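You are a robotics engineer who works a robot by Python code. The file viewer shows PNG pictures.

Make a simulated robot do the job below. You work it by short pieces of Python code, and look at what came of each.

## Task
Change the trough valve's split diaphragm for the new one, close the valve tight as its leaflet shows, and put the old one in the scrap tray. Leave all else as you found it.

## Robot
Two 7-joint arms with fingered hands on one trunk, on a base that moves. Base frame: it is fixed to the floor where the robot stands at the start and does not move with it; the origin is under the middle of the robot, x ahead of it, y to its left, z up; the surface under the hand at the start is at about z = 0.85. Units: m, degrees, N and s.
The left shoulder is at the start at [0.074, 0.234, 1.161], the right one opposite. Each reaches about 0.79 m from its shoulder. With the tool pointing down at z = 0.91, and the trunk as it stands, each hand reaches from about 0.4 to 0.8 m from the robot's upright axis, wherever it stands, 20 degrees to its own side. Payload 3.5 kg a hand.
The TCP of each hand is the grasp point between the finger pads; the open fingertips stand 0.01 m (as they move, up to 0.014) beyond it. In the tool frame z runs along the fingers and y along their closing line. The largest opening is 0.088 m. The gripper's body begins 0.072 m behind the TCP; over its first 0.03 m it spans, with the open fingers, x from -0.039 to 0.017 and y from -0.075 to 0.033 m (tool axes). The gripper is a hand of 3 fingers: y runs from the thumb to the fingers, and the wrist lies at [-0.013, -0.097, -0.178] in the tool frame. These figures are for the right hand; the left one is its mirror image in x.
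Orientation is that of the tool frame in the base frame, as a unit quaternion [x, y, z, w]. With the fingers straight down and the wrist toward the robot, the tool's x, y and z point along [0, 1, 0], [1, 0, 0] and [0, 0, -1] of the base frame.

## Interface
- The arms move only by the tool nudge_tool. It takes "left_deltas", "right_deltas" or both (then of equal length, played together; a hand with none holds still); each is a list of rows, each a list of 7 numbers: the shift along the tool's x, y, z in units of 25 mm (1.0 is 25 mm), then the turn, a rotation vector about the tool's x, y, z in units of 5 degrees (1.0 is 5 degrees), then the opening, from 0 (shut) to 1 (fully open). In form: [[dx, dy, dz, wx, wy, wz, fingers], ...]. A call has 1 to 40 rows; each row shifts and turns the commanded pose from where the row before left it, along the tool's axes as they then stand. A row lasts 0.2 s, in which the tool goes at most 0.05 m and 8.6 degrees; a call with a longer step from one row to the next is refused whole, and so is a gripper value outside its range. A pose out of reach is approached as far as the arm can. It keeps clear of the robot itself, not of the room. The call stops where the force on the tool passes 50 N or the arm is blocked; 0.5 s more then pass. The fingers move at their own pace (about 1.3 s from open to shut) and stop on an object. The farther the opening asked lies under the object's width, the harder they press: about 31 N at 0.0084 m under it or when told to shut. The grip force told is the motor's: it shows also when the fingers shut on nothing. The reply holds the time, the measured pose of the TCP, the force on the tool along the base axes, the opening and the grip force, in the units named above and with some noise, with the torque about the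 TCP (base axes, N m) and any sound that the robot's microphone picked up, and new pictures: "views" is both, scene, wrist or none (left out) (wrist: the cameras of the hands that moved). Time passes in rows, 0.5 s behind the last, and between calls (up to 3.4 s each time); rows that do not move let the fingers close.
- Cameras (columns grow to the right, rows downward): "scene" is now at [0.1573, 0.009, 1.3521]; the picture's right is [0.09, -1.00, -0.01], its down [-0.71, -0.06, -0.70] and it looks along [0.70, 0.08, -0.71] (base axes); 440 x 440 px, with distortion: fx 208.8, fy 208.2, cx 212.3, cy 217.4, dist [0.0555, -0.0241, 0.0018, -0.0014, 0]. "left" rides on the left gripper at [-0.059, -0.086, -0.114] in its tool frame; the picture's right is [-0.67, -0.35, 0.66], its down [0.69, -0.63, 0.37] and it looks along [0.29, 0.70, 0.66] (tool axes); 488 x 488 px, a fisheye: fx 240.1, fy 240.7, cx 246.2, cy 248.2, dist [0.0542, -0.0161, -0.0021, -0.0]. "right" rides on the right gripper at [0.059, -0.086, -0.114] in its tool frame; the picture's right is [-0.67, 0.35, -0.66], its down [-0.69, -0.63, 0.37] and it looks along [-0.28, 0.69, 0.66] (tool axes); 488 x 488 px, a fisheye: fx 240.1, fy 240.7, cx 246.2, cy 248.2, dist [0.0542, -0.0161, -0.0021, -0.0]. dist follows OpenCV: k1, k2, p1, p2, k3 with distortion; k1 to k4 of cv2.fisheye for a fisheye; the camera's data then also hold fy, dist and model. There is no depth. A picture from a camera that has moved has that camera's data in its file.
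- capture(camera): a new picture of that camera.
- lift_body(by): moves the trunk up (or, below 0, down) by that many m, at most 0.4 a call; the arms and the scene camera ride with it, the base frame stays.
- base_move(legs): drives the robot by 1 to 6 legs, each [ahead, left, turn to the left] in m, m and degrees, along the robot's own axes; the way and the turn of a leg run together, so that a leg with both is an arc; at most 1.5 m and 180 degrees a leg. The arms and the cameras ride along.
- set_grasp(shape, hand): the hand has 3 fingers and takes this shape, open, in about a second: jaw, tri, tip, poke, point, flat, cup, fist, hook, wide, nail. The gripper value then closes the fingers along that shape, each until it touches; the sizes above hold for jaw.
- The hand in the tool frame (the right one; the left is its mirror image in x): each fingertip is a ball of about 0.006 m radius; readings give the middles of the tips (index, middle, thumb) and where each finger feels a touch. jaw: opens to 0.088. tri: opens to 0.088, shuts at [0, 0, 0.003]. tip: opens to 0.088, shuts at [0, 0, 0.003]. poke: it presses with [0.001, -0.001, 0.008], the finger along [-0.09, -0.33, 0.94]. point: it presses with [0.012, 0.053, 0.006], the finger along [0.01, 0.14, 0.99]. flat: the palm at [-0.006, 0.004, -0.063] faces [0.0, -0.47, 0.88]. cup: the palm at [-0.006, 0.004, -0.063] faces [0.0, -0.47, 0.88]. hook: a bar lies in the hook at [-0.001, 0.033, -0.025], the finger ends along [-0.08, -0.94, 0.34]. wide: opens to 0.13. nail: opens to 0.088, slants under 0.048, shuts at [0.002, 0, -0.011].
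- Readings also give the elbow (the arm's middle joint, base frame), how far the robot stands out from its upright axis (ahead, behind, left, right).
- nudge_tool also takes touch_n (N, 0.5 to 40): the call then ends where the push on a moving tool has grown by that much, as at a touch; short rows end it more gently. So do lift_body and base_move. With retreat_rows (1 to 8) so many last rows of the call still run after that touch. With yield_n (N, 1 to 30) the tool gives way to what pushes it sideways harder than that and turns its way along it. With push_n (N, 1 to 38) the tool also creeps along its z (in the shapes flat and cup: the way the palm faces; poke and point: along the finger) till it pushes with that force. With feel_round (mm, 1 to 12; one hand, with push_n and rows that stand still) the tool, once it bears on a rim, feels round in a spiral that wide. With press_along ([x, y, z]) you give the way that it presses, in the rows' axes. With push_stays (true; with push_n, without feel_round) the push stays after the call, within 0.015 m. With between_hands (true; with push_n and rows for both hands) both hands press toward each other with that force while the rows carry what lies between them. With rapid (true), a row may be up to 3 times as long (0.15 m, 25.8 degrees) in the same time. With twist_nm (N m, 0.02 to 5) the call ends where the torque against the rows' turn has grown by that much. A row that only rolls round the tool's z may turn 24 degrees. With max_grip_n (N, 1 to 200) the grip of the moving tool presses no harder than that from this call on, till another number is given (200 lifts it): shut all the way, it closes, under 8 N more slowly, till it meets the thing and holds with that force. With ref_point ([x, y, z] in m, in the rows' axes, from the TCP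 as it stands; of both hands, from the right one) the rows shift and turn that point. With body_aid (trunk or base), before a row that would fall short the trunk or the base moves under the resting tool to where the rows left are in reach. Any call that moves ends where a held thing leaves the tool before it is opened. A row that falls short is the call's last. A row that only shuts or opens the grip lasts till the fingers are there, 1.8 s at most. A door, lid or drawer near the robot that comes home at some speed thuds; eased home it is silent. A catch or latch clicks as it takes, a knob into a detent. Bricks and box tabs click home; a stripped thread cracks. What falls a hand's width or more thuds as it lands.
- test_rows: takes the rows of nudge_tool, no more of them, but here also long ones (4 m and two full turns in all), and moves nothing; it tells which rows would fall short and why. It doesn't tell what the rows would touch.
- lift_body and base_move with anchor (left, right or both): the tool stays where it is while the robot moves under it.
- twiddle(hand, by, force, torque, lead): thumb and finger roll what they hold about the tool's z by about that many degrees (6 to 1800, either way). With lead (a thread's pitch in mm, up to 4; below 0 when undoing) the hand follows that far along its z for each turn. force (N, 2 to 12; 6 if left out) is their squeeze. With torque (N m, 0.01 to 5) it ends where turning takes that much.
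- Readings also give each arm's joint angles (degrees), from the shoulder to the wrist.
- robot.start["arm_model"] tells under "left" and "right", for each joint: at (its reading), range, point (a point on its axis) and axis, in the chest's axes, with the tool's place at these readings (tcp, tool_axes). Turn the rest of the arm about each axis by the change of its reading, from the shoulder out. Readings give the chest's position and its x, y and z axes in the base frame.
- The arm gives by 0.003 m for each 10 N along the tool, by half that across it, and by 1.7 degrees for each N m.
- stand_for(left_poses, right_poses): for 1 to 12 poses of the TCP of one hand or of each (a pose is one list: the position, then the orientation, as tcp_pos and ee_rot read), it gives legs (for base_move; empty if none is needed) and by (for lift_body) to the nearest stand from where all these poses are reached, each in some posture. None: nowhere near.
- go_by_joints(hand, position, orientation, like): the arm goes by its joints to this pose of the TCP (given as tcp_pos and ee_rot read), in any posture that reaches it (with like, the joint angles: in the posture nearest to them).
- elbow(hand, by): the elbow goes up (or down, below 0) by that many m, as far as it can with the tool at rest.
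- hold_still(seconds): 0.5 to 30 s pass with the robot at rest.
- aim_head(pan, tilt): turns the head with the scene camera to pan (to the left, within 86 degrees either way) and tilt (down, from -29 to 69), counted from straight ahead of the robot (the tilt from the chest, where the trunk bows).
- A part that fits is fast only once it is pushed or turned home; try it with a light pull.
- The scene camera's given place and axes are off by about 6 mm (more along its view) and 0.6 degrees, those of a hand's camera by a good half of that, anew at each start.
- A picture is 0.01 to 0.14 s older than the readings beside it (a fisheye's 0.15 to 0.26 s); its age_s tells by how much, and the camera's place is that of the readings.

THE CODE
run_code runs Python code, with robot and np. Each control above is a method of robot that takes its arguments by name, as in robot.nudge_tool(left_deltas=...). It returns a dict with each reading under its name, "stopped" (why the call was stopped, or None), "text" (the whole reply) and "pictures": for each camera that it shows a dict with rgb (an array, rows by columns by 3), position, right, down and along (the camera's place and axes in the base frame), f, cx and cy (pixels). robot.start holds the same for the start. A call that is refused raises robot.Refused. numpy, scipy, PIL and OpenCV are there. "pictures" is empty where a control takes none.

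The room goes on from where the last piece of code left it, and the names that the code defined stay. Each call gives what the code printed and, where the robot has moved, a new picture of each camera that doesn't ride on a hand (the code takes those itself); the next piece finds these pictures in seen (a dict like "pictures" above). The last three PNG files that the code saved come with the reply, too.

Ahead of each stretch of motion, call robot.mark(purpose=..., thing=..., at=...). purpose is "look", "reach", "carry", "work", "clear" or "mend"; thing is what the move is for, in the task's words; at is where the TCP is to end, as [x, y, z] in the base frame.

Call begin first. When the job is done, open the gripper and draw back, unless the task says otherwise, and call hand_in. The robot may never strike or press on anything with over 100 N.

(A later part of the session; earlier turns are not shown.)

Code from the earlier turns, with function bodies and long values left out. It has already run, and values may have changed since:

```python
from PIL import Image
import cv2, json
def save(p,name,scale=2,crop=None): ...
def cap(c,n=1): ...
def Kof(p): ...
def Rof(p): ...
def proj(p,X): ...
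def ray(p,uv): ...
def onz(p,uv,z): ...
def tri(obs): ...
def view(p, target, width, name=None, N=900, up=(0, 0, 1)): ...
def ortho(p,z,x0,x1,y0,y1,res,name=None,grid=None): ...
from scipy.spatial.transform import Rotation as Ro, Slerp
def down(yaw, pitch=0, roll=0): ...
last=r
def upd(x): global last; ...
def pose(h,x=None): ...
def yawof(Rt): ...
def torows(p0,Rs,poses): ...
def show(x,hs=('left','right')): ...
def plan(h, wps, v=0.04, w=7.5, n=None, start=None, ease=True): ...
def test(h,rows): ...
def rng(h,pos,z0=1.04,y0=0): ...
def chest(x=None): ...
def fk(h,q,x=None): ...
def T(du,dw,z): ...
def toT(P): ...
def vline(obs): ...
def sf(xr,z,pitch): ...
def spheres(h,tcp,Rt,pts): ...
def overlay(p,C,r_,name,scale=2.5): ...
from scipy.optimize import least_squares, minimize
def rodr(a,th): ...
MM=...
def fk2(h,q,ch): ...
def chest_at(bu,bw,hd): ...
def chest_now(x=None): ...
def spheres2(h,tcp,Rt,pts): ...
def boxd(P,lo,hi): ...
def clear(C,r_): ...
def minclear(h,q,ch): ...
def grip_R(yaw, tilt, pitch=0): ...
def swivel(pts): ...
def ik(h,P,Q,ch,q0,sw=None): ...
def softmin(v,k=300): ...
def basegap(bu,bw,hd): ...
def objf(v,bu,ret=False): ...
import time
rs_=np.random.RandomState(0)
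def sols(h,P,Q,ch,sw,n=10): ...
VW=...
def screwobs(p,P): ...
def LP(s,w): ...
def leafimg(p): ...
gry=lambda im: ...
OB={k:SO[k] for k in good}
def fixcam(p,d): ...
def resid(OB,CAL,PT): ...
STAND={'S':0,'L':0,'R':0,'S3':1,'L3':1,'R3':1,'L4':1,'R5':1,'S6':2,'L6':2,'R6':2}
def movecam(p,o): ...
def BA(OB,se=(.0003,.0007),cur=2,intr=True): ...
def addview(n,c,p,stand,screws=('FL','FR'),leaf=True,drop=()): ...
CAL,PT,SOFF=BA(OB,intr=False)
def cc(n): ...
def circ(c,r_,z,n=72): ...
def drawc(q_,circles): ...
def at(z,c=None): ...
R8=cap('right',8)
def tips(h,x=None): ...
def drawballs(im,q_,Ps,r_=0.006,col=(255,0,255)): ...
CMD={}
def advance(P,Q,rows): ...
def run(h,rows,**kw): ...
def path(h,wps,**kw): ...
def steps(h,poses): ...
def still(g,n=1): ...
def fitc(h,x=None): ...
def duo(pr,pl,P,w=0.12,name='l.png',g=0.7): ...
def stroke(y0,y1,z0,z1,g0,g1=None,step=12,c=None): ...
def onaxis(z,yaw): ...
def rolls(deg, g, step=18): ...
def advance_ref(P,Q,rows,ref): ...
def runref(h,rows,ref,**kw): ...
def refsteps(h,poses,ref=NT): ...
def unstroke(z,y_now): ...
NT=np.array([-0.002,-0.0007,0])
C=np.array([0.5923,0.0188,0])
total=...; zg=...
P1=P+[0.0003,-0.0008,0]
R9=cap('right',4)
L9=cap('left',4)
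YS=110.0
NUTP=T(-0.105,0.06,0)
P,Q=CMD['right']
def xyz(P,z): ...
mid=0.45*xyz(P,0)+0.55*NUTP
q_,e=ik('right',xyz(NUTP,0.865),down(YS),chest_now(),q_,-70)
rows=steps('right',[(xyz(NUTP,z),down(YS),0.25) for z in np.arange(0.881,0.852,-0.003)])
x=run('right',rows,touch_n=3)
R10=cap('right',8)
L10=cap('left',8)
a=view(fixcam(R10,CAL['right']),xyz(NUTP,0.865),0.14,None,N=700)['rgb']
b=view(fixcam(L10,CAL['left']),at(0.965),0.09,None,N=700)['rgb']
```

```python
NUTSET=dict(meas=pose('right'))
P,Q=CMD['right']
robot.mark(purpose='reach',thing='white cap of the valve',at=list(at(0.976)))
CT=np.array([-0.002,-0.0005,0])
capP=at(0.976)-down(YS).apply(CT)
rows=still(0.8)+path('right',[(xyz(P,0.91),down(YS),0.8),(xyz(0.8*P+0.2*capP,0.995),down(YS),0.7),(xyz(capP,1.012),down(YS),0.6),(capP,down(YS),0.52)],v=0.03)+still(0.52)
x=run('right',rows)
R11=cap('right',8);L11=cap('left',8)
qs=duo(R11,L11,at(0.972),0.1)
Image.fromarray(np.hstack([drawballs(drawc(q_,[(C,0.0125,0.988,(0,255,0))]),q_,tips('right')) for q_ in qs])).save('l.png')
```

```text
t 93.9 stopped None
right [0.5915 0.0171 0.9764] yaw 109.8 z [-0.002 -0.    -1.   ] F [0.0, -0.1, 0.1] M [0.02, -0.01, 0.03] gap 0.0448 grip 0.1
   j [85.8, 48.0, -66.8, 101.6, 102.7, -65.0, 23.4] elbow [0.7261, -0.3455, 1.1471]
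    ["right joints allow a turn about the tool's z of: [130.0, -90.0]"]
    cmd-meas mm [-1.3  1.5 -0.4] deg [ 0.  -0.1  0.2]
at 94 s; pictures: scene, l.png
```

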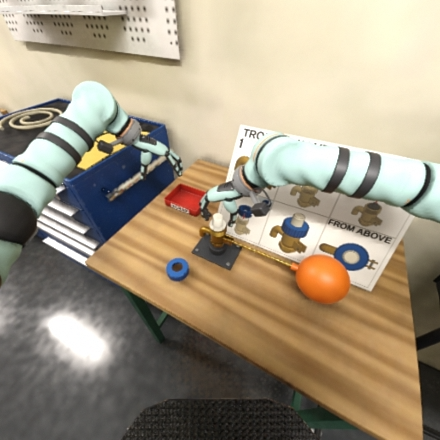

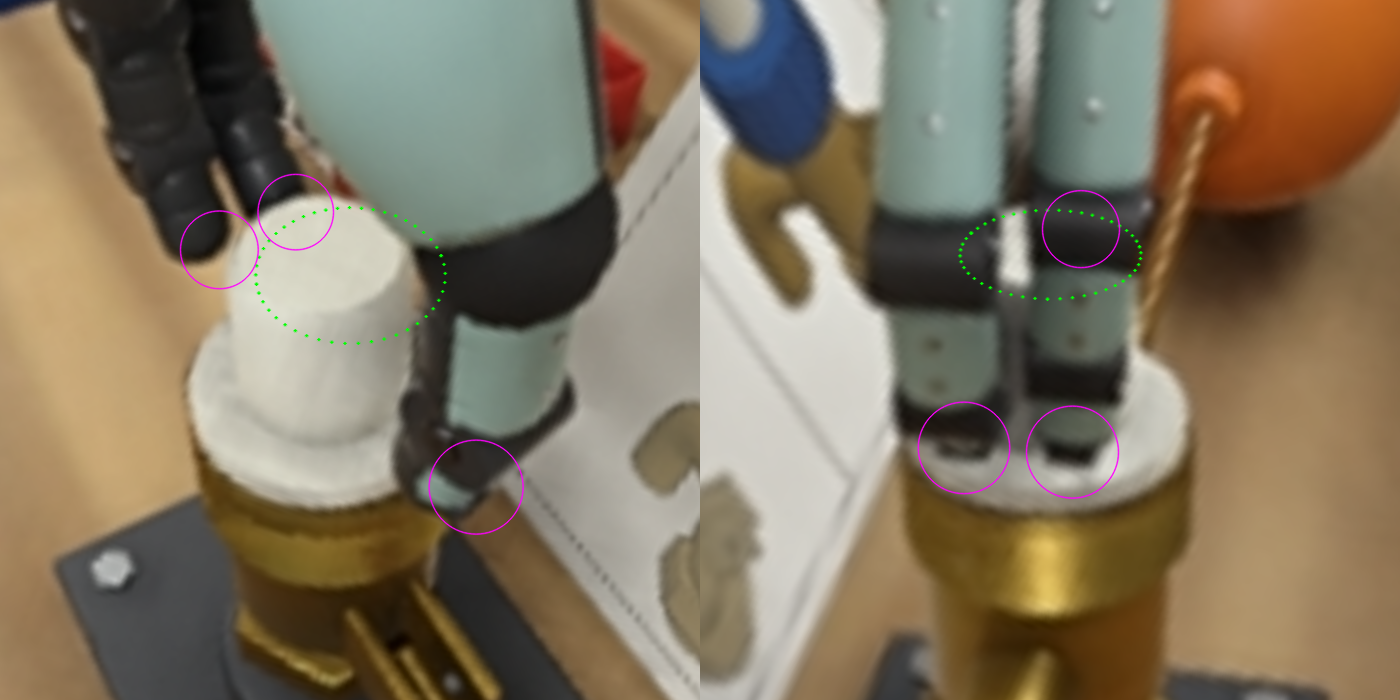

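```python
robot.mark(purpose='carry',thing='white cap of the valve',at=list(at(1.01)))
x=run('right',still(0.1)+still(0.1,2),max_grip_n=12);print(fitc('right'),x['right_fingertips'])
CAPOFF=dict(cmd=CMD['right'],meas=pose('right'),touch=x.get('right_touch'),pic=cap('right',8))
if x.get('right_touch') and abs(x['right_mean force'][2])<3:
    P,Q=CMD['right']
    x=run('right',steps('right',[(xyz(P,z),Q,0.1) for z in (0.978,0.982,0.987,0.992,0.997,1.002,1.006)])+still(0.1,2),touch_n=8)
R12=cap('right',8);L12=cap('left',8);duo(R12,L12,at(0.975),0.1);
```

```text
t 95.3 stopped None
right [0.5914 0.0173 0.9765] yaw 109.8 z [-0.002 -0.    -1.   ] F [-0.9, 0.2, -0.2] M [-0.02, -0.02, -0.01] gap 0.0194 grip 8.3
   j [85.8, 48.0, -66.8, 101.6, 102.7, -65.0, 23.4] elbow [0.7261, -0.3455, 1.1471]
    ['left_mean force: [-0.02, 0.19, -0.03]', 'right_mean force: [-0.12, 0.0, 0.23]', 'right_touch: [[0.0034, 0.0115, 0.0039], [-0.0091, 0.0109, 0.0036], [-0.0006, -0.012, 0.0019]]', "right joints allow a turn about the tool's z of: [130.0, -90.0]"]
    cmd-meas mm [-1.2  1.3 -0.5] deg [ 0.  -0.1  0.2]
(array([-0.0023,  0.0004]), 0.0125, array([0.5935, 0.0185, 0.9734])) [[0.006, 0.0137, 0.0026], [-0.0092, 0.0147, 0.0033], [0.0007, -0.0172, 0.0018]]
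t 97.3 stopped None
right [0.5919 0.0177 1.007 ] yaw 109.8 z [-0.002 -0.    -1.   ] F [0.0, 0.3, -0.4] M [-0.01, -0.01, 0.0] gap 0.0203 grip 8.6
   j [89.1, 48.8, -65.7, 100.8, 107.1, -67.6, 23.7] elbow [0.7202, -0.3399, 1.1626]
    ['left_mean force: [-0.32, 0.18, 0.02]', 'right_mean force: [0.15, 0.39, 0.08]', 'right_touch: [[0.0032, 0.0107, 0.0026], [-0.0089, 0.0111, 0.0033], [-0.0013, -0.013, 0.0021]]', "right joints allow a turn about the tool's z of: [140.0, -80.0]"]
    cmd-meas mm [-1.7  0.9 -1. ] deg [ 0.  -0.1  0.2]
at 97 s; pictures: scene, l.png
```

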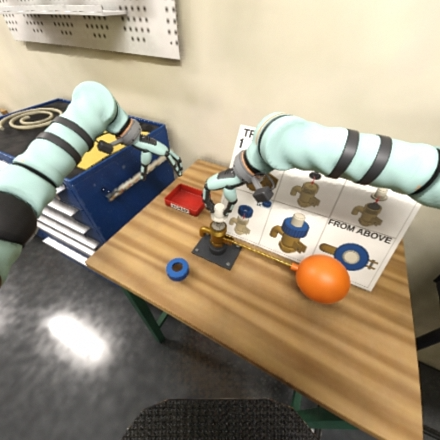

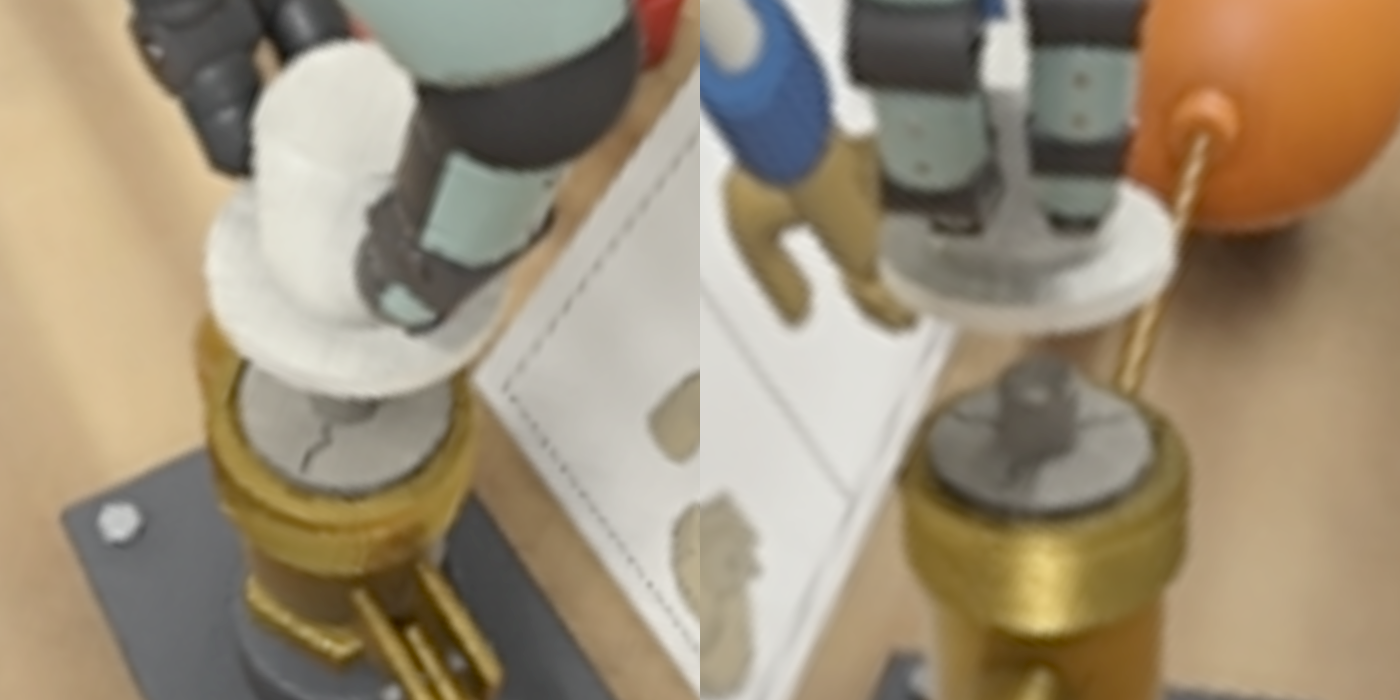

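```python
CAPP=T(-0.095,-0.045,0)
P,Q=CMD['right']
robot.mark(purpose='carry',thing='white cap of the valve',at=list(xyz(CAPP,0.869)))
rows=path('right',[(xyz(0.4*P+0.6*CAPP,1.003),down(YS),0.1),(xyz(CAPP,0.95),down(YS),0.1),(xyz(CAPP,0.885),down(YS),0.1)],v=0.028)
test('right',rows)
x=run('right',rows)
print(minclear('right',np.array(x['right_joint angles']),chest_now()))
R13=cap('right',8)
rows=steps('right',[(xyz(CAPP,z),down(YS),0.1) for z in np.arange(0.882,0.858,-0.002)])
x=run('right',rows,touch_n=3)
R14=cap('right',8);L14=cap('left',16);S14=cap('scene',8)
a=view(fixcam(R14,CAL['right']),xyz(CAPP,0.865),0.1,None,N=700)['rgb'];b=view(fixcam(L14,CAL['left']),at(0.96),0.07,None,N=700)['rgb']
Image.fromarray(np.hstack([a,b])).save('l.png')
```

```text
every row is in reach
right fingertips at the last pose, as now bent (base frame): [[0.499, -0.04, 0.883], [0.512, -0.034, 0.883], [0.514, -0.068, 0.884]]
t 99.7 stopped None
right [ 0.5091 -0.0558  0.8847] yaw 109.8 z [-0.002 -0.    -1.   ] F [-0.4, 0.5, -0.9] M [-0.02, 0.02, -0.04] gap 0.0187 grip 8.1
   j [74.7, 48.4, -74.2, 123.1, 73.9, -61.8, 46.7] elbow [0.7262, -0.3692, 1.0892]
    ['right_touch: [[0.0029, 0.0108, 0.0045], [-0.008, 0.0126, 0.0028], [-0.0012, -0.0137, 0.002]]', "right joints allow a turn about the tool's z of: [80.0, -270.0]"]
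    cmd-meas mm [-2.3  3.6  0.3] deg [ 0.  -0.1  0.2]
{'leaf': 0.102, 'wedge': 0.099, 'wall': 0.326, 'post': 0.071, 'coat': 0.118, 'table': 0.045, 'ball': 0.077}
t 102.0 stopped stopped in row 9 (right hand): the force on the tool changed by as much as was asked; the commanded pose now lies on the row's line, as far along as the tool got
right [ 0.5079 -0.0535  0.8717] yaw 109.8 z [-0.002 -0.002 -1.   ] F [-0.4, -0.1, 0.6] M [0.0, -0.03, -0.01] gap 0.0193 grip 10.6
   j [73.1, 47.5, -74.8, 121.9, 71.9, -61.1, 45.9] elbow [0.7246, -0.3682, 1.0789]
    ['right_touch: [[0.0022, 0.0098, 0.0032], [-0.0067, 0.0121, 0.0025], [0.0002, -0.0114, 0.0022]]', "right joints allow a turn about the tool's z of: [80.0, -270.0]", "stopped in row 9 (right hand): the force on the tool changed by as much as was asked; the commanded pose now lies on the row's line, as far along as the tool got"]
    cmd-meas mm [0. 0. 0.] deg [0. 0. 0.]
at 102 s; pictures: scene, l.png
```

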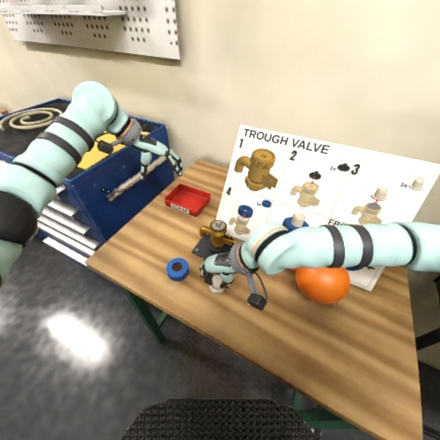

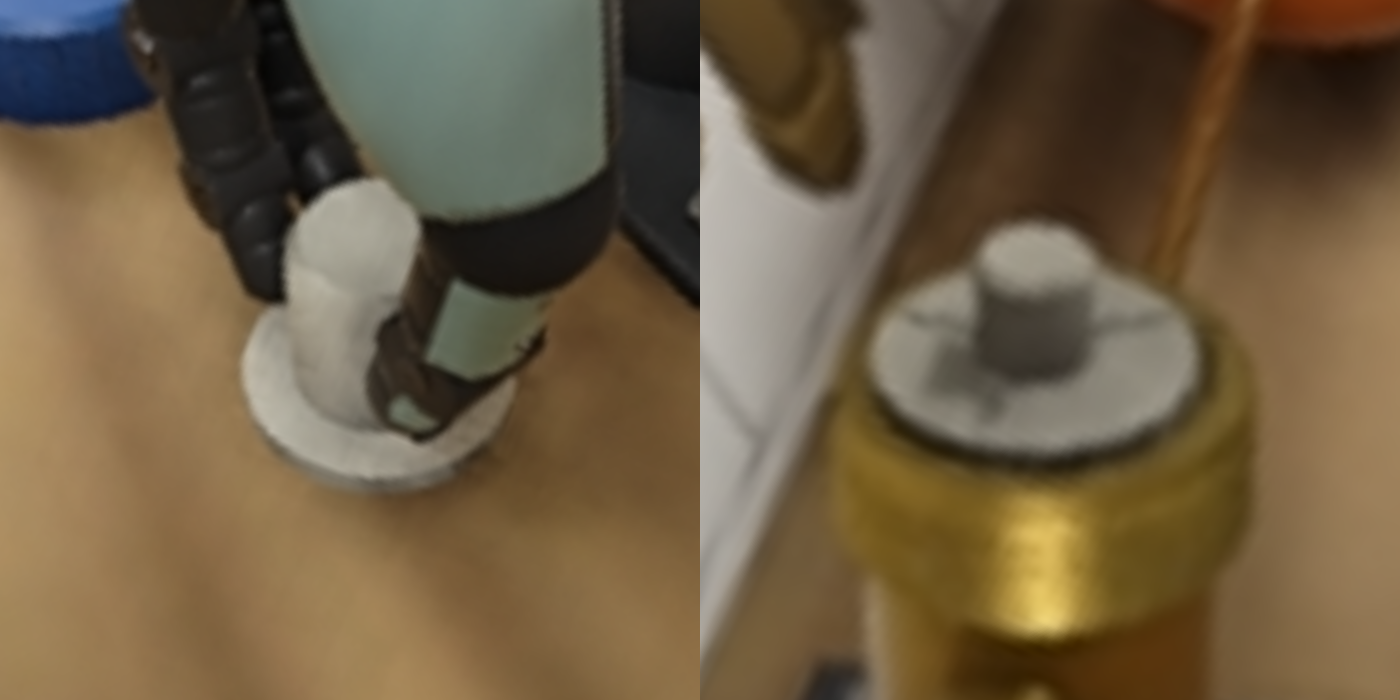

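```python
CAPSET=dict(meas=pose('right'))
P,Q=CMD['right']
PW=T(-0.05,-0.17,1.06)
robot.mark(purpose='clear',thing='white cap of the valve',at=list(PW))
rows=still(0.5)+path('right',[(xyz(P,0.915),down(YS),0.5),(xyz(0.6*P+0.4*PW,1.0),down(YS),0.5),(PW,down(YS),0.5)],v=0.03)+still(0.5)
test('right',rows)
for sw in (-100,-80,-60):
    q_,e=ik('right',PW,down(YS),chest_now(),np.array(last['right_joint angles']),sw);print(sw,q_.round(),minclear('right',q_,chest_now()))
```

```text
every row is in reach
right fingertips at the last pose, as now bent (base frame): [[0.574, -0.148, 1.057], [0.587, -0.142, 1.057], [0.588, -0.174, 1.058]]
-100 [ 98.  86. -73. 134. 121. -58.  20.] {'leaf': 0.201, 'wedge': 0.201, 'wall': 0.377, 'post': 0.023, 'coat': -0.025, 'table': 0.217, 'ball': 0.134}
-80 [ 68.  75. -35. 133. 121. -81.  32.] {'leaf': 0.195, 'wedge': 0.184, 'wall': 0.353, 'post': -0.001, 'coat': -0.011, 'table': 0.217, 'ball': 0.134}
-60 [  57.   58.  -17.  132.  124. -106.   44.] {'leaf': 0.147, 'wedge': 0.137, 'wall': 0.347, 'post': 0.006, 'coat': 0.028, 'table': 0.173, 'ball': 0.134}
at 102 s; pictures: scene
```

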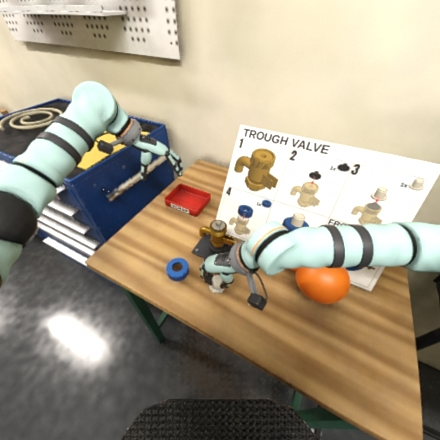

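```python
def jac(h,q,ch):
    tcp,Rt,pts,axs=fk2(h,q,ch);return np.vstack([np.cross(axs,tcp-pts).T,axs.T]),tcp,Rt
def follow(h,q,poses,ch,wt=np.ones(7),sub=3):
    q=np.array(q,float);out=[];Wi=np.diag(1/wt)
    for P,Q in poses:
        Qm=Q.as_matrix()
        for _ in range(sub):
            J,tcp,Rt=jac(h,q,ch);e=np.r_[P-tcp,Ro.from_matrix(Qm@Rt.T).as_rotvec()]
            q=q+np.degrees(Wi@J.T@np.linalg.solve(J@Wi@J.T+1e-5*np.eye(6),e))
        out.append(q.copy())
    return out
def between(h,qa_,qb_,ch,n=30):
    a=fk2(h,qa_,ch);b=fk2(h,qb_,ch);sl=Slerp([0,1],Ro.from_matrix([a[1],b[1]]));return [(a[0]+(b[0]-a[0])*t,sl(t)) for t in np.linspace(0,1,n)[1:]]
chn=chest_now()
data=[('left',[94.2,75.9,-52.1,129.6,116.7,-112.7,112.2],[81.4,35.2,-35.4,47.4,120.9,-101.1,-22.2]),
('right',[100.8,39.1,-64.9,107.1,107.9,-126.5,138],[89.3,32.9,-71.4,105.1,90.3,-120.6,140]),
('right',[88.6,32.8,-71.0,104.4,89.6,-119.6,138.9],[79.2,38.3,-62.4,109.5,77,-98.9,96.4]),
('right',[79.2,38.3,-62.4,109.5,77,-98.9,96.4],[85.9,21.2,-54.5,54.2,154.8,-129.5,-48.7]),
('right',[91.5,24.1,-61.6,55.3,162.6,-128.1,-51.0],[82.8,29.9,-76.6,102.1,77.1,-60.5,44.7]),
('right',[80.5,28.8,-77.4,100.6,74.3,-59.0,43.6],[85.8,48.0,-66.8,101.6,102.7,-65.0,23.4]),
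('right',[89.1,48.8,-65.7,100.8,107.1,-67.6,23.7],[74.7,48.4,-74.2,123.1,73.9,-61.8,46.7])]
for h,a,b in data:
    a=np.array(a);b=np.array(b);qf=follow(h,a,between(h,a,b,chn),chn)[-1]
    print(h,'sw start %.0f real %.0f model %.0f'%tuple(swivel(fk2(h,v,chn)[2]) for v in (a,b,qf)),(qf-b).round(0))
```

```text
left sw start 90 real 56 model 55 [-0. -0.  1. -0. -1. -1.  0.]
right sw start -90 real -87 model -86 [-1. -0.  1. -0. -0. -1.  0.]
right sw start -86 real -79 model -79 [ 1.  0. -1.  0.  0.  1.  0.]
right sw start -79 real -70 model -70 [ 0.  0. -0.  0.  0.  0. -0.]
right sw start -78 real -86 model -81 [-4. -1.  4. -0. -0. -5. -1.]
right sw start -85 real -87 model -89 [ 2.  1. -2.  0.  1.  2. -1.]
right sw start -88 real -87 model -86 [-1. -0.  1. -0.  0. -1. -0.]
at 102 s; pictures: none, as the robot has not moved
```

```python
def posesof(h,rows,start=None):
    P,Q=start or CMD[h];out=[]
    for r_ in rows:
        for k in (0,1):
            P2=P+Q.apply(np.array(r_[:3])*0.025*(0.5+0.5*k));Q2=Q*Ro.from_rotvec(np.radians(np.array(r_[3:6])*5*(0.5+0.5*k)));out.append((P2,Q2))
        P,Q=P2,Q2
    return out
def fullclear(h,q,ch):
    tcp,Rt,pts,_=fk2(h,q,ch);C_,r_=spheres2(h,tcp,Rt,pts);o=clear(C_,r_)
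    o2=clear(tcp+np.array([[0,0.018,-0.008],[0,-0.018,-0.008],[0,0,0.005]])@Rt.T,np.array([0.014,0.014,0.016]))
    return {k:float(min(v.min(),o2[k].min() if k!='table' else 9)) for k,v in o.items()}
def sim(h,q,poses,ch=None,verbose=True,label=''):
    ch=ch or chest_now();qs=follow(h,q,poses,ch);cl=[fullclear(h,v,ch) for v in qs];rg=MM[h]['rg']
    mn={k:(round(min(c[k] for c in cl),3),int(np.argmin([c[k] for c in cl]))//2) for k in cl[0]}
    lim=min(np.minimum(v-rg[:,0],rg[:,1]-v).min() for v in qs)
    if verbose: print(label,mn,'lim %.0f'%lim,'sw %.0f'%swivel(fk2(h,qs[-1],ch)[2]),qs[-1].round(0),'min|q6| %.0f'%min(abs(v[5]) for v in qs))
    return qs,mn
qn=np.array(last['right_joint angles'])
W1=(T(-0.05,-0.03,1.09),grip_R(96,8))
rowsA=plan('right',[(xyz(CMD['right'][0],0.92),down(YS),0.5),(W1[0],W1[1],0.5)],start=CMD['right'],v=0.03)
qsA,_=sim('right',qn,posesof('right',rowsA),label='A')
WP=[(T(0.13,-0.19,1.165),grip_R(108,33),0.3),(T(0.29,-0.285,1.15),grip_R(116,41),0.3),(T(0.338,-0.312,1.02),grip_R(116,41),0.3),(T(0.355,-0.317,0.866),grip_R(116,41),0.3)]
rowsB=plan('right',WP,start=(*W1,0.3),v=0.035)
for sw in (-85,-60,-45,-35,-25,-15):
    q_,e=ik('right',W1[0],W1[1],chn,qsA[-1],sw);print('elbow',toT(fk2('right',q_,chn)[2][3]))
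    sim('right',q_,posesof('right',rowsB,W1),label='B %d'%sw)
```

```text
A {'leaf': (0.1, 0), 'wedge': (0.097, 0), 'wall': (0.32, 3), 'post': (0.072, 1), 'coat': (0.119, 0), 'table': (0.037, 0), 'ball': (0.07, 0)} lim 19 sw -93 [101.  55. -65. 116. 109. -74.  37.] min|q6| 61
elbow [ 0.0336 -0.3928  1.1975]
B -85 {'leaf': (0.025, 10), 'wedge': (0.026, 17), 'wall': (0.034, 22), 'post': (-0.023, 12), 'coat': (-0.031, 9), 'table': (0.017, 22), 'ball': (0.144, 22)} lim 18 sw -54 [  62.   49.  -21.   20.  129.  -84. -116.] min|q6| 80
elbow [ 0.0277 -0.3504  1.1047]
B -60 {'leaf': (0.019, 22), 'wedge': (0.026, 17), 'wall': (0.034, 22), 'post': (0.017, 8), 'coat': (0.053, 8), 'table': (0.017, 22), 'ball': (0.12, 0)} lim 18 sw -9 [  62.   41.   23.   20.   90.  -94. -113.] min|q6| 94
elbow [ 0.0078 -0.3158  1.0589]
B -45 {'leaf': (0.007, 18), 'wedge': (0.026, 17), 'wall': (0.034, 22), 'post': (0.056, 22), 'coat': (0.082, 22), 'table': (0.017, 22), 'ball': (0.063, 0)} lim 9 sw 16 [  65.   38.   47.   21.   67.  -98. -114.] min|q6| 98
elbow [-0.0115 -0.2903  1.0344]
B -35 {'leaf': (-0.008, 19), 'wedge': (0.026, 17), 'wall': (0.034, 22), 'post': (0.068, 22), 'coat': (0.082, 22), 'table': (0.017, 22), 'ball': (0.031, 0)} lim -95 sw 63 [  72.   35.   91.   21.  141. -259.   -4.] min|q6| 144
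elbow [-0.0343 -0.2647  1.0158]
B -25 {'leaf': (-0.0, 19), 'wedge': (0.026, 17), 'wall': (0.034, 22), 'post': (0.063, 22), 'coat': (0.082, 22), 'table': (0.017, 22), 'ball': (0.011, 0)} lim -95 sw 42 [  69.   35.   72.   21.  161. -259.    0.] min|q6| 162
elbow [-0.0345 -0.2646  1.0156]
B -15 {'leaf': (-0.0, 19), 'wedge': (0.026, 17), 'wall': (0.034, 22), 'post': (0.063, 22), 'coat': (0.082, 22), 'table': (0.017, 22), 'ball': (0.011, 0)} lim -95 sw 42 [  69.   35.   72.   21.  161. -259.    0.] min|q6| 162
at 102 s; pictures: none, as the robot has not moved
```

```python
def mkW(v):
    W1=(T(v[0]/100,v[1]/100,v[2]/100),grip_R(v[3],v[4]));sw=v[5];Qf=grip_R(v[14],v[15])
    WP=[(T(v[6]/100,v[7]/100,v[8]/100),grip_R(v[9],v[10]),0.3),(T(v[11]/100,v[12]/100,v[13]/100),Qf,0.3),(T(v[16]/100,v[17]/100,1.0),Qf,0.3),(T(0.355,-0.317,0.866),Qf,0.3)]
    return W1,sw,WP
def cost(v,verbose=False):
    W1,sw,WP=mkW(v)
    q_,e=ik('right',W1[0],W1[1],chn,qsA[-1],sw)
    try: rows=plan('right',WP,start=(*W1,0.3),v=0.045,w=8.4,ease=False)
    except Exception: return 1
    ps=posesof('right',rows,W1);qs=follow('right',q_,ps,chn,sub=2);rg=MM['right']['rg']
    cl=[fullclear('right',x_,chn) for x_ in [q_]+qs]
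    vals=[c[k]+{'table':0.02,'wall':0.005}.get(k,0) for c in cl for k in c]
    lim=min(np.minimum(x_-rg[:,0],rg[:,1]-x_).min() for x_ in qs);q4=min(x_[3] for x_ in qs)
    Ln=sum(np.linalg.norm(np.array(r_[:3]))*0.025 for r_ in rows)
    if verbose: sim('right',q_,ps);print('len',Ln,'q4',q4)
    return -softmin(vals,500)+0.001*max(0,15-lim)+0.0008*max(0,26-q4)+0.002*max(0,v[15]-43)+0.02*Ln+e*0.01
v=np.array([-5,-3,109,96,8,-60,13,-17,116.5,108,33,29,-28,115,114,43,33.8,-31.2]);sg=np.array([2,2,2,5,5,3,2,2,1,5,5,1.5,1.5,1.5,3,1,1,1.])
best=cost(v);t0=time.time();it=0
while time.time()-t0<100:
    m=rs_.rand(len(v))<0.3;v2=v+sg*m*rs_.randn(len(v))*(1 if it<300 else 0.5);c=cost(v2);it+=1
    if c<best: best,v=c,v2
print(it,best,v.round(1));cost(v,True);vbest=v
```

```text
549 -0.011436321965966542 [ 11.1 -11.2 118.6  78.8  10.5 -60.2  13.8 -12.6 118.7 106.9  13.6  32.7 -25.1 111.5 115.4  42.6  36.5 -32.2]
 {'leaf': (0.025, 16), 'wedge': (0.04, 16), 'wall': (0.024, 13), 'post': (0.028, 13), 'coat': (0.076, 13), 'table': (0.016, 16), 'ball': (0.125, 16)} lim 25 sw -20 [  58.   42.   15.   27.   99.  -91. -111.] min|q6| 91
len 0.5483276280205832 q4 26.994543810364398
at 102 s; pictures: none, as the robot has not moved
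```

```python
W1=(T(0.10,-0.10,1.18),grip_R(90,14))
rowsA=still(0.5)+plan('right',[(xyz(CMD['right'][0],0.925),down(YS),0.5),(T(-0.06,-0.05,1.04),grip_R(93,3),0.5),(W1[0],W1[1],0.5)],start=CMD['right'],v=0.04)
qsA,_=sim('right',qn,posesof('right',rowsA),label='A');print(len(rowsA),toT(fk2('right',qsA[-1],chn)[2][3]))
QF=grip_R(115.5,42.5)
WP=[(T(0.21,-0.17,1.18),grip_R(106,24),0.3),(T(0.32,-0.25,1.115),grip_R(114,40),0.3),(T(0.357,-0.315,1.0),QF,0.3),(T(0.355,-0.317,0.866),QF,0.3)]
rowsB=plan('right',WP,start=(*W1,0.3),v=0.035)
for sw in (-85,-75,-68,-62,-56,-50):
    q_,e=ik('right',W1[0],W1[1],chn,qsA[-1],sw);print('elbow',toT(fk2('right',q_,chn)[2][3]))
    sim('right',q_,posesof('right',rowsB,W1),label='B %d'%sw)
test('right',rowsA)
```

```text
A {'leaf': (0.098, 0), 'wedge': (0.096, 0), 'wall': (0.287, 12), 'post': (0.032, 12), 'coat': (0.069, 12), 'table': (0.029, 0), 'ball': (0.063, 0)} lim 19 sw -86 [102.  67. -59.  96. 125. -85.  14.] min|q6| 61
13 [ 0.016  -0.4591  1.2505]
elbow [ 0.0172 -0.458   1.2473]
B -85 {'leaf': (0.03, 9), 'wedge': (0.04, 17), 'wall': (0.032, 12), 'post': (-0.01, 12), 'coat': (0.028, 11), 'table': (0.016, 17), 'ball': (0.154, 17)} lim 24 sw -63 [  59.   52.  -28.   26.  137.  -78. -116.] min|q6| 78
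elbow [ 0.0273 -0.4446  1.2159]
B -75 {'leaf': (0.03, 9), 'wedge': (0.04, 17), 'wall': (0.032, 12), 'post': (-0.001, 12), 'coat': (0.04, 12), 'table': (0.016, 17), 'ball': (0.144, 17)} lim 24 sw -47 [  58.   48.  -12.   26.  123.  -83. -114.] min|q6| 83
elbow [ 0.0322 -0.4324  1.1951]
B -68 {'leaf': (0.029, 17), 'wedge': (0.04, 17), 'wall': (0.032, 12), 'post': (0.008, 12), 'coat': (0.051, 12), 'table': (0.016, 17), 'ball': (0.137, 17)} lim 24 sw -37 [  58.   46.   -2.   26.  113.  -86. -112.] min|q6| 86
elbow [ 0.0348 -0.4204  1.1782]
B -62 {'leaf': (0.027, 17), 'wedge': (0.04, 17), 'wall': (0.032, 12), 'post': (0.017, 12), 'coat': (0.062, 12), 'table': (0.016, 17), 'ball': (0.131, 17)} lim 24 sw -28 [  58.   44.    7.   26.  106.  -89. -112.] min|q6| 89
elbow [ 0.0361 -0.4071  1.1624]
B -56 {'leaf': (0.024, 17), 'wedge': (0.04, 17), 'wall': (0.032, 12), 'post': (0.026, 12), 'coat': (0.073, 13), 'table': (0.016, 17), 'ball': (0.125, 17)} lim 24 sw -19 [  58.   42.   15.   26.   99.  -91. -111.] min|q6| 91
elbow [ 0.036  -0.3926  1.1477]
B -50 {'leaf': (0.021, 17), 'wedge': (0.04, 17), 'wall': (0.032, 12), 'post': (0.037, 13), 'coat': (0.081, 16), 'table': (0.016, 17), 'ball': (0.12, 17)} lim 24 sw -11 [  59.   40.   23.   26.   92.  -94. -111.] min|q6| 94
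every row is in reach
right fingertips at the last pose, as now bent (base frame): [[0.701, -0.04, 1.177], [0.713, -0.034, 1.181], [0.712, -0.066, 1.179]]
at 102 s; pictures: scene
```

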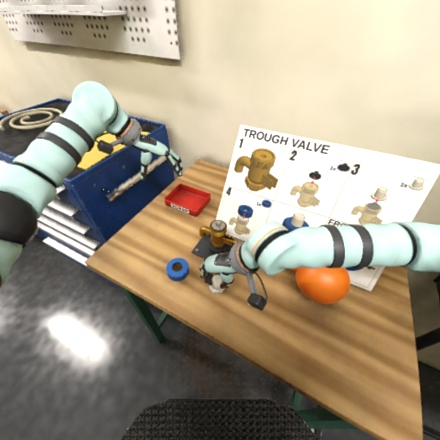

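```python
W1=(T(0.09,-0.065,1.175),grip_R(90,14))
rowsA=still(0.5)+plan('right',[(xyz(CMD['right'][0],0.925),down(YS),0.5),(T(-0.06,-0.045,1.04),grip_R(93,3),0.5),(W1[0],W1[1],0.5)],start=CMD['right'],v=0.04)
qsA,mn=sim('right',qn,posesof('right',rowsA),label='A')
rowsB=plan('right',WP,start=(*W1,0.3),v=0.035)
for sw in (-62,-56,-50):
    q_,e=ik('right',W1[0],W1[1],chn,qsA[-1],sw);print('elbow',toT(fk2('right',q_,chn)[2][3]))
    sim('right',q_,posesof('right',rowsB,W1),label='B %d'%sw)
robot.mark(purpose='reach',thing='new diaphragm',at=list(W1[0]))
x=run('right',rowsA,max_grip_n=200)
qn=np.array(x['right_joint angles']);chn=chest_now();pts=fk2('right',qn,chn)[2];print('sw',swivel(pts),fullclear('right',qn,chn))
q_,e=ik('right',*fk2('right',qn,chn)[:1],pose('right')[1],chn,qn,-56);dz=fk2('right',q_,chn)[2][3][2]-pts[3][2];print('dz',dz)
x=upd(robot.elbow(hand='right',by=float(dz)));show(x,('right',))
qn=np.array(x['right_joint angles']);chn=chest_now();print('sw',swivel(fk2('right',qn,chn)[2]),fullclear('right',qn,chn))
R15=cap('right',8);save(R15,'r.png')
```

```text
A {'leaf': (0.098, 0), 'wedge': (0.096, 0), 'wall': (0.297, 11), 'post': (0.054, 9), 'coat': (0.097, 9), 'table': (0.029, 0), 'ball': (0.063, 0)} lim 19 sw -87 [104.  61. -61.  93. 121. -84.  17.] min|q6| 61
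elbow [ 0.0355 -0.3895  1.1767]
B -62 {'leaf': (0.027, 18), 'wedge': (0.04, 18), 'wall': (0.032, 13), 'post': (0.018, 13), 'coat': (0.063, 13), 'table': (0.016, 18), 'ball': (0.13, 18)} lim 24 sw -27 [  58.   44.    8.   26.  105.  -89. -112.] min|q6| 89
elbow [ 0.0353 -0.3766  1.161 ]
B -56 {'leaf': (0.024, 18), 'wedge': (0.04, 18), 'wall': (0.032, 13), 'post': (0.027, 13), 'coat': (0.073, 14), 'table': (0.016, 18), 'ball': (0.125, 18)} lim 24 sw -19 [  58.   42.   16.   26.   98.  -91. -111.] min|q6| 91
elbow [ 0.0337 -0.3626  1.1464]
B -50 {'leaf': (0.021, 18), 'wedge': (0.04, 18), 'wall': (0.032, 13), 'post': (0.037, 14), 'coat': (0.081, 17), 'table': (0.016, 18), 'ball': (0.12, 18)} lim 24 sw -11 [  59.   40.   23.   26.   91.  -94. -111.] min|q6| 94
t 106.4 stopped None
right [ 0.6907 -0.022   1.175 ] yaw 105.8 z [ 0.241  0.066 -0.968] F [-0.5, -1.0, 0.6] M [0.0, -0.02, 0.01] gap 0.0432 grip 0.1
   j [104.5, 61.5, -60.8, 94.3, 121.4, -84.1, 17.9] elbow [0.7206, -0.3954, 1.2572]
    ["right joints allow a turn about the tool's z of: [150.0, -60.0]"]
    cmd-meas mm [-0.4  1.   0. ] deg [ 0.   0.5 -0. ]
sw -87.2922645518172 {'leaf': 0.1233737916506465, 'wedge': 0.1233737916506465, 'wall': 0.3012945613846573, 'post': 0.05455086150862289, 'coat': 0.09652525376870658, 'table': 0.24500719948470917, 'ball': 0.25777965419492316}
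dz -0.09135117448309815
t 107.6 stopped None
right [ 0.6902 -0.0206  1.1748] yaw 105.9 z [ 0.235  0.069 -0.97 ] F [0.1, -0.9, 0.4] M [-0.02, 0.01, 0.02] gap 0.0432 grip 0.0
   j [86.9, 46.4, -29.4, 93.5, 115.2, -113.0, 29.7] elbow [0.7255, -0.3409, 1.1676]
sw -58.31258399056436 {'leaf': 0.12375670852591479, 'wedge': 0.12375670852591479, 'wall': 0.301359198140873, 'post': 0.09553071386896195, 'coat': 0.1307935385276378, 'table': 0.24110007693800206, 'ball': 0.1857355076311641}
at 108 s; pictures: scene, r.png
```

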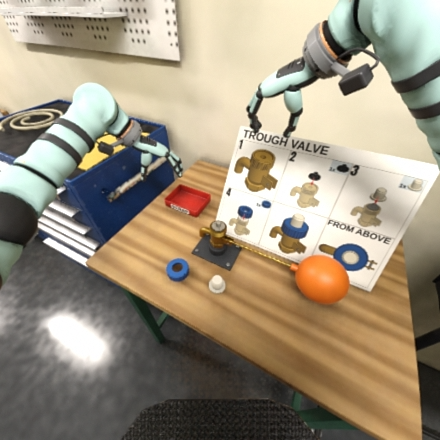

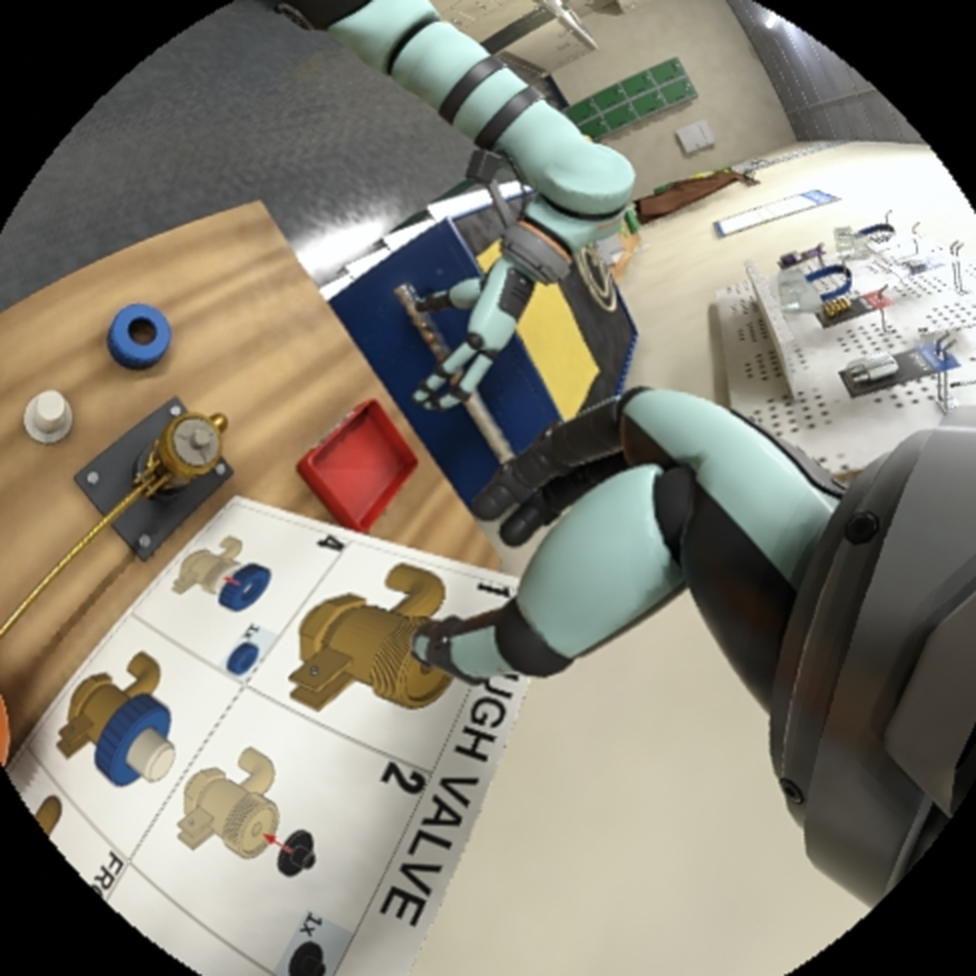

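```python
PT['BR']=PT['FR']+PT['BL']-PT['FL']
ts=[]
for n,c,p,sc in [('R8','right',R8,('FR',)),('R9','right',R9,('FR',)),('R12','right',R12,('FL','FR')),('R11','right',R11,('FL','FR')),('R15','right',R15,('FL','FR','BR')),('L14','left',L14,('FL','BL')),('R10','right',R10,('FL',))]:
    t=addview(n,c,p,2,sc,leaf=n in('R15','L14'))
    for k,tt in zip(sc,t): cv2.putText(tt,k+' '+n,(2,12),0,0.4,(0,255,0),1);ts.append(tt)
Image.fromarray(np.hstack(ts)).save('l.png')
view(fixcam(R15,CAL['right']),LP(0.2,-0.17),0.16,'r.png',N=800,up=(0,0,1));
```

```text
at 108 s; pictures: l.png, r.png
```

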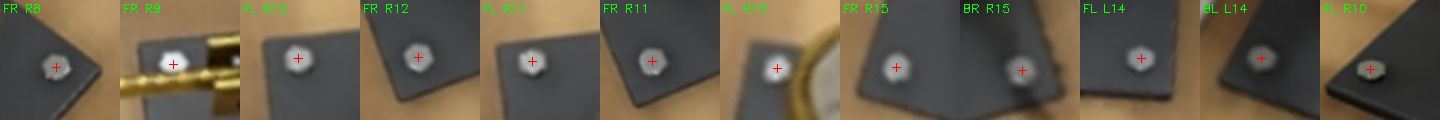

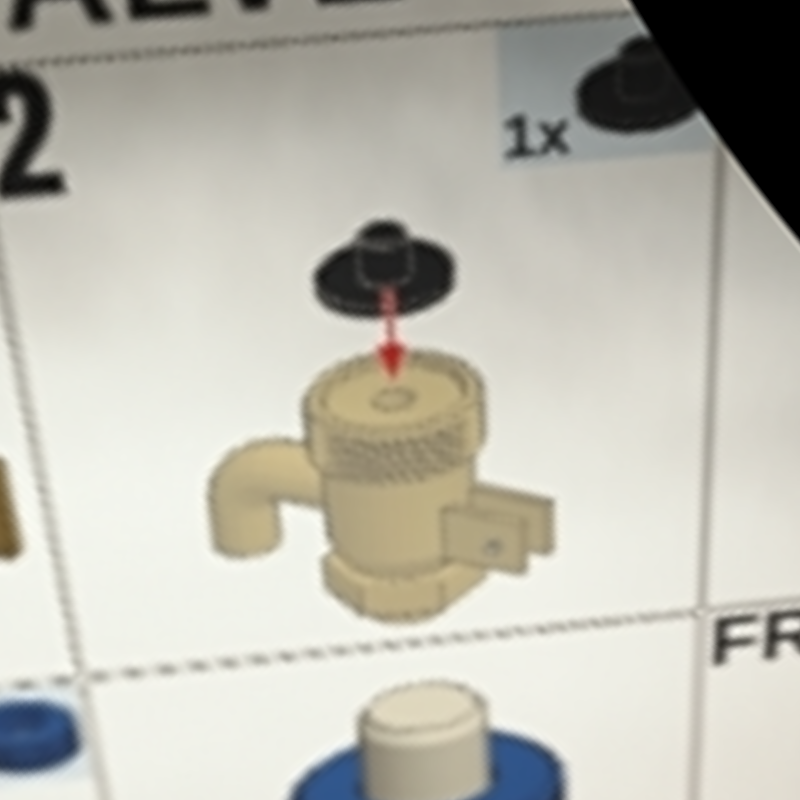

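```python
def BA(OB,se=(.0007,.001),cur=2):
    from collections import Counter
    cnt=Counter(k for k,n in OB);names=[k for k in cnt if cnt[k]>=3];cams=['scene','left','right']
    X0=np.array([tri([(VW[n][1],uv) for (kk,n),uv in OB.items() if kk==k])[0] for k in names])
    byv={n:([names.index(k) for (k,nn) in OB if nn==n and k in names],np.array([uv for (k,nn),uv in OB.items() if nn==n and k in names])) for n in VW}
    vn=list(VW);ns=max(STAND.values())+1;i1=18;i2=i1+6*len(vn);i3=i2+3*ns
    so=np.array([[.005,.005,.005]]*ns);so[cur]=1e-6;I={k:names.index(k) for k in('FL','FR','BL')}
    def f(v):
        d=v[:i1].reshape(3,6);e=v[i1:i2].reshape(-1,6);o=v[i2:i3].reshape(-1,3);X=v[i3:].reshape(-1,3);out=[]
        for i,n in enumerate(vn):
            idx,uv=byv[n];ci=cams.index(VW[n][0])
            if idx: out.append(((proj(movecam(fixcam(VW[n][1],d[ci]+e[i]),o[STAND[n]]),X[idx])-uv)/0.25).ravel())
        ctr=(X[I['FR']]+X[I['BL']])/2
        out+=[(d/np.array([[.005]*3+[.01]*3,[.003]*3+[.006]*3,[.003]*3+[.006]*3])).ravel(),(e/np.array([se[0]]*3+[se[1]]*3)).ravel(),(o/so).ravel(),(ctr-[0.5925,0.0188,0.860])/[.0007,.0007,.003]]
        return np.concatenate(out)
    s=least_squares(f,np.r_[np.zeros(i3),X0.ravel()],x_scale=0.003,max_nfev=12,loss='soft_l1',f_scale=2)
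    d=s.x[:18].reshape(3,6);X=s.x[i3:].reshape(-1,3);sd=np.sqrt(np.diag(np.linalg.pinv(s.jac.T@s.jac)));sc=np.array([1e3,1e3,1e3,57.3,57.3,57.3])
    print('rms',np.sqrt(np.mean(s.fun**2)),'n',len(s.fun));print((d*sc).round(2));print((sd[:18].reshape(3,6)*sc).round(2))
    print('stands',(s.x[i2:i3].reshape(-1,3)*[1e3,1e3,57.3]).round(2))
    print(dict(zip(vn,(s.x[i1:i2].reshape(-1,6)*sc)[:,:3].round(1).tolist())))
    return dict(zip(cams,d)),dict(zip(names,X)),s.x[i2:i3].reshape(-1,3)
CAL,PT,SOFF=BA(OB)
for k in ('FL','FR','BL'): print(k,PT[k].round(4),toT(PT[k]))
ctr=(PT['FR']+PT['BL'])/2;print(ctr)
L15=cap('left',8)
C=np.array([0.5925,0.0188,0])
def gam(im,g=0.7): return (255*(im/255.)**g).astype(np.uint8)
cs=[(C,0.0205,0.9555,(255,0,0)),(C,0.0055,0.967,(0,255,0))]
ims=[drawc(view(fixcam(p,CAL[c]),at(0.958),0.06,None,N=500),cs) for c,p in (('right',R12),('left',L15),('right',R15))]
Image.fromarray(np.hstack(ims)).save('l.png')
ims=[]
for c,p,h in (('right',R15,'right'),('left',L15,'left'),('right',R15,'left')):
    q_=view(fixcam(p,CAL[c]),pose(h)[0],0.12,None,N=600);q_['rgb']=gam(q_['rgb'],0.6);ims.append(drawballs(q_['rgb'],q_,tips(h)))
Image.fromarray(np.hstack(ims)).save('r.png')
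```

```text
rms 0.5617623669196976 n 571
[[-4.82  0.86  1.35  0.13 -0.05  0.18]
 [ 0.   -2.27  2.2   0.    0.04 -0.22]
 [ 2.81  4.36 -2.42 -0.12 -0.16  0.19]]
[[2.14 2.39 1.62 0.2  0.21 0.14]
 [1.28 1.03 1.26 0.14 0.1  0.13]
 [1.18 0.9  1.17 0.15 0.09 0.12]]
stands [[ 0.7   0.82 -0.01]
 [ 0.51  0.49 -0.08]
 [-0.   -0.    0.  ]
 [-2.04  0.44 -0.05]]
{'S': [0.2, 0.5, -0.7], 'S3': [0.0, -0.4, 0.4], 'S6': [-0.5, -0.1, 0.4], 'L': [-0.3, 0.2, 0.8], 'L3': [-1.2, -0.6, -2.9], 'L4': [0.9, -0.0, 0.8], 'L6': [-0.0, -0.1, -0.4], 'R': [0.1, 0.0, 0.5], 'R3': [0.5, -0.3, -1.7], 'R5': [-0.9, -0.1, 0.7], 'R6': [-0.1, 0.1, -0.3], 'R8': [1.0, 0.3, 0.1], 'R9': [0.5, -0.7, 0.2], 'R12': [-1.4, 0.1, -0.8], 'R11': [0.2, 1.2, -0.2], 'R15': [0.2, -0.7, 1.2], 'L14': [0.6, 0.4, 0.5], 'R10': [-0.1, 0.5, -0.2]}
FL [0.5478 0.0567 0.8615] [-0.026   0.0486  0.8615]
FR [ 0.5735 -0.0355  0.8612] [-0.0263 -0.0471  0.8612]
BL [0.6114 0.0747 0.862 ] [0.0401 0.0486 0.862 ]
[0.59241642 0.01961842 0.86155303]
at 108 s; pictures: l.png, r.png
```

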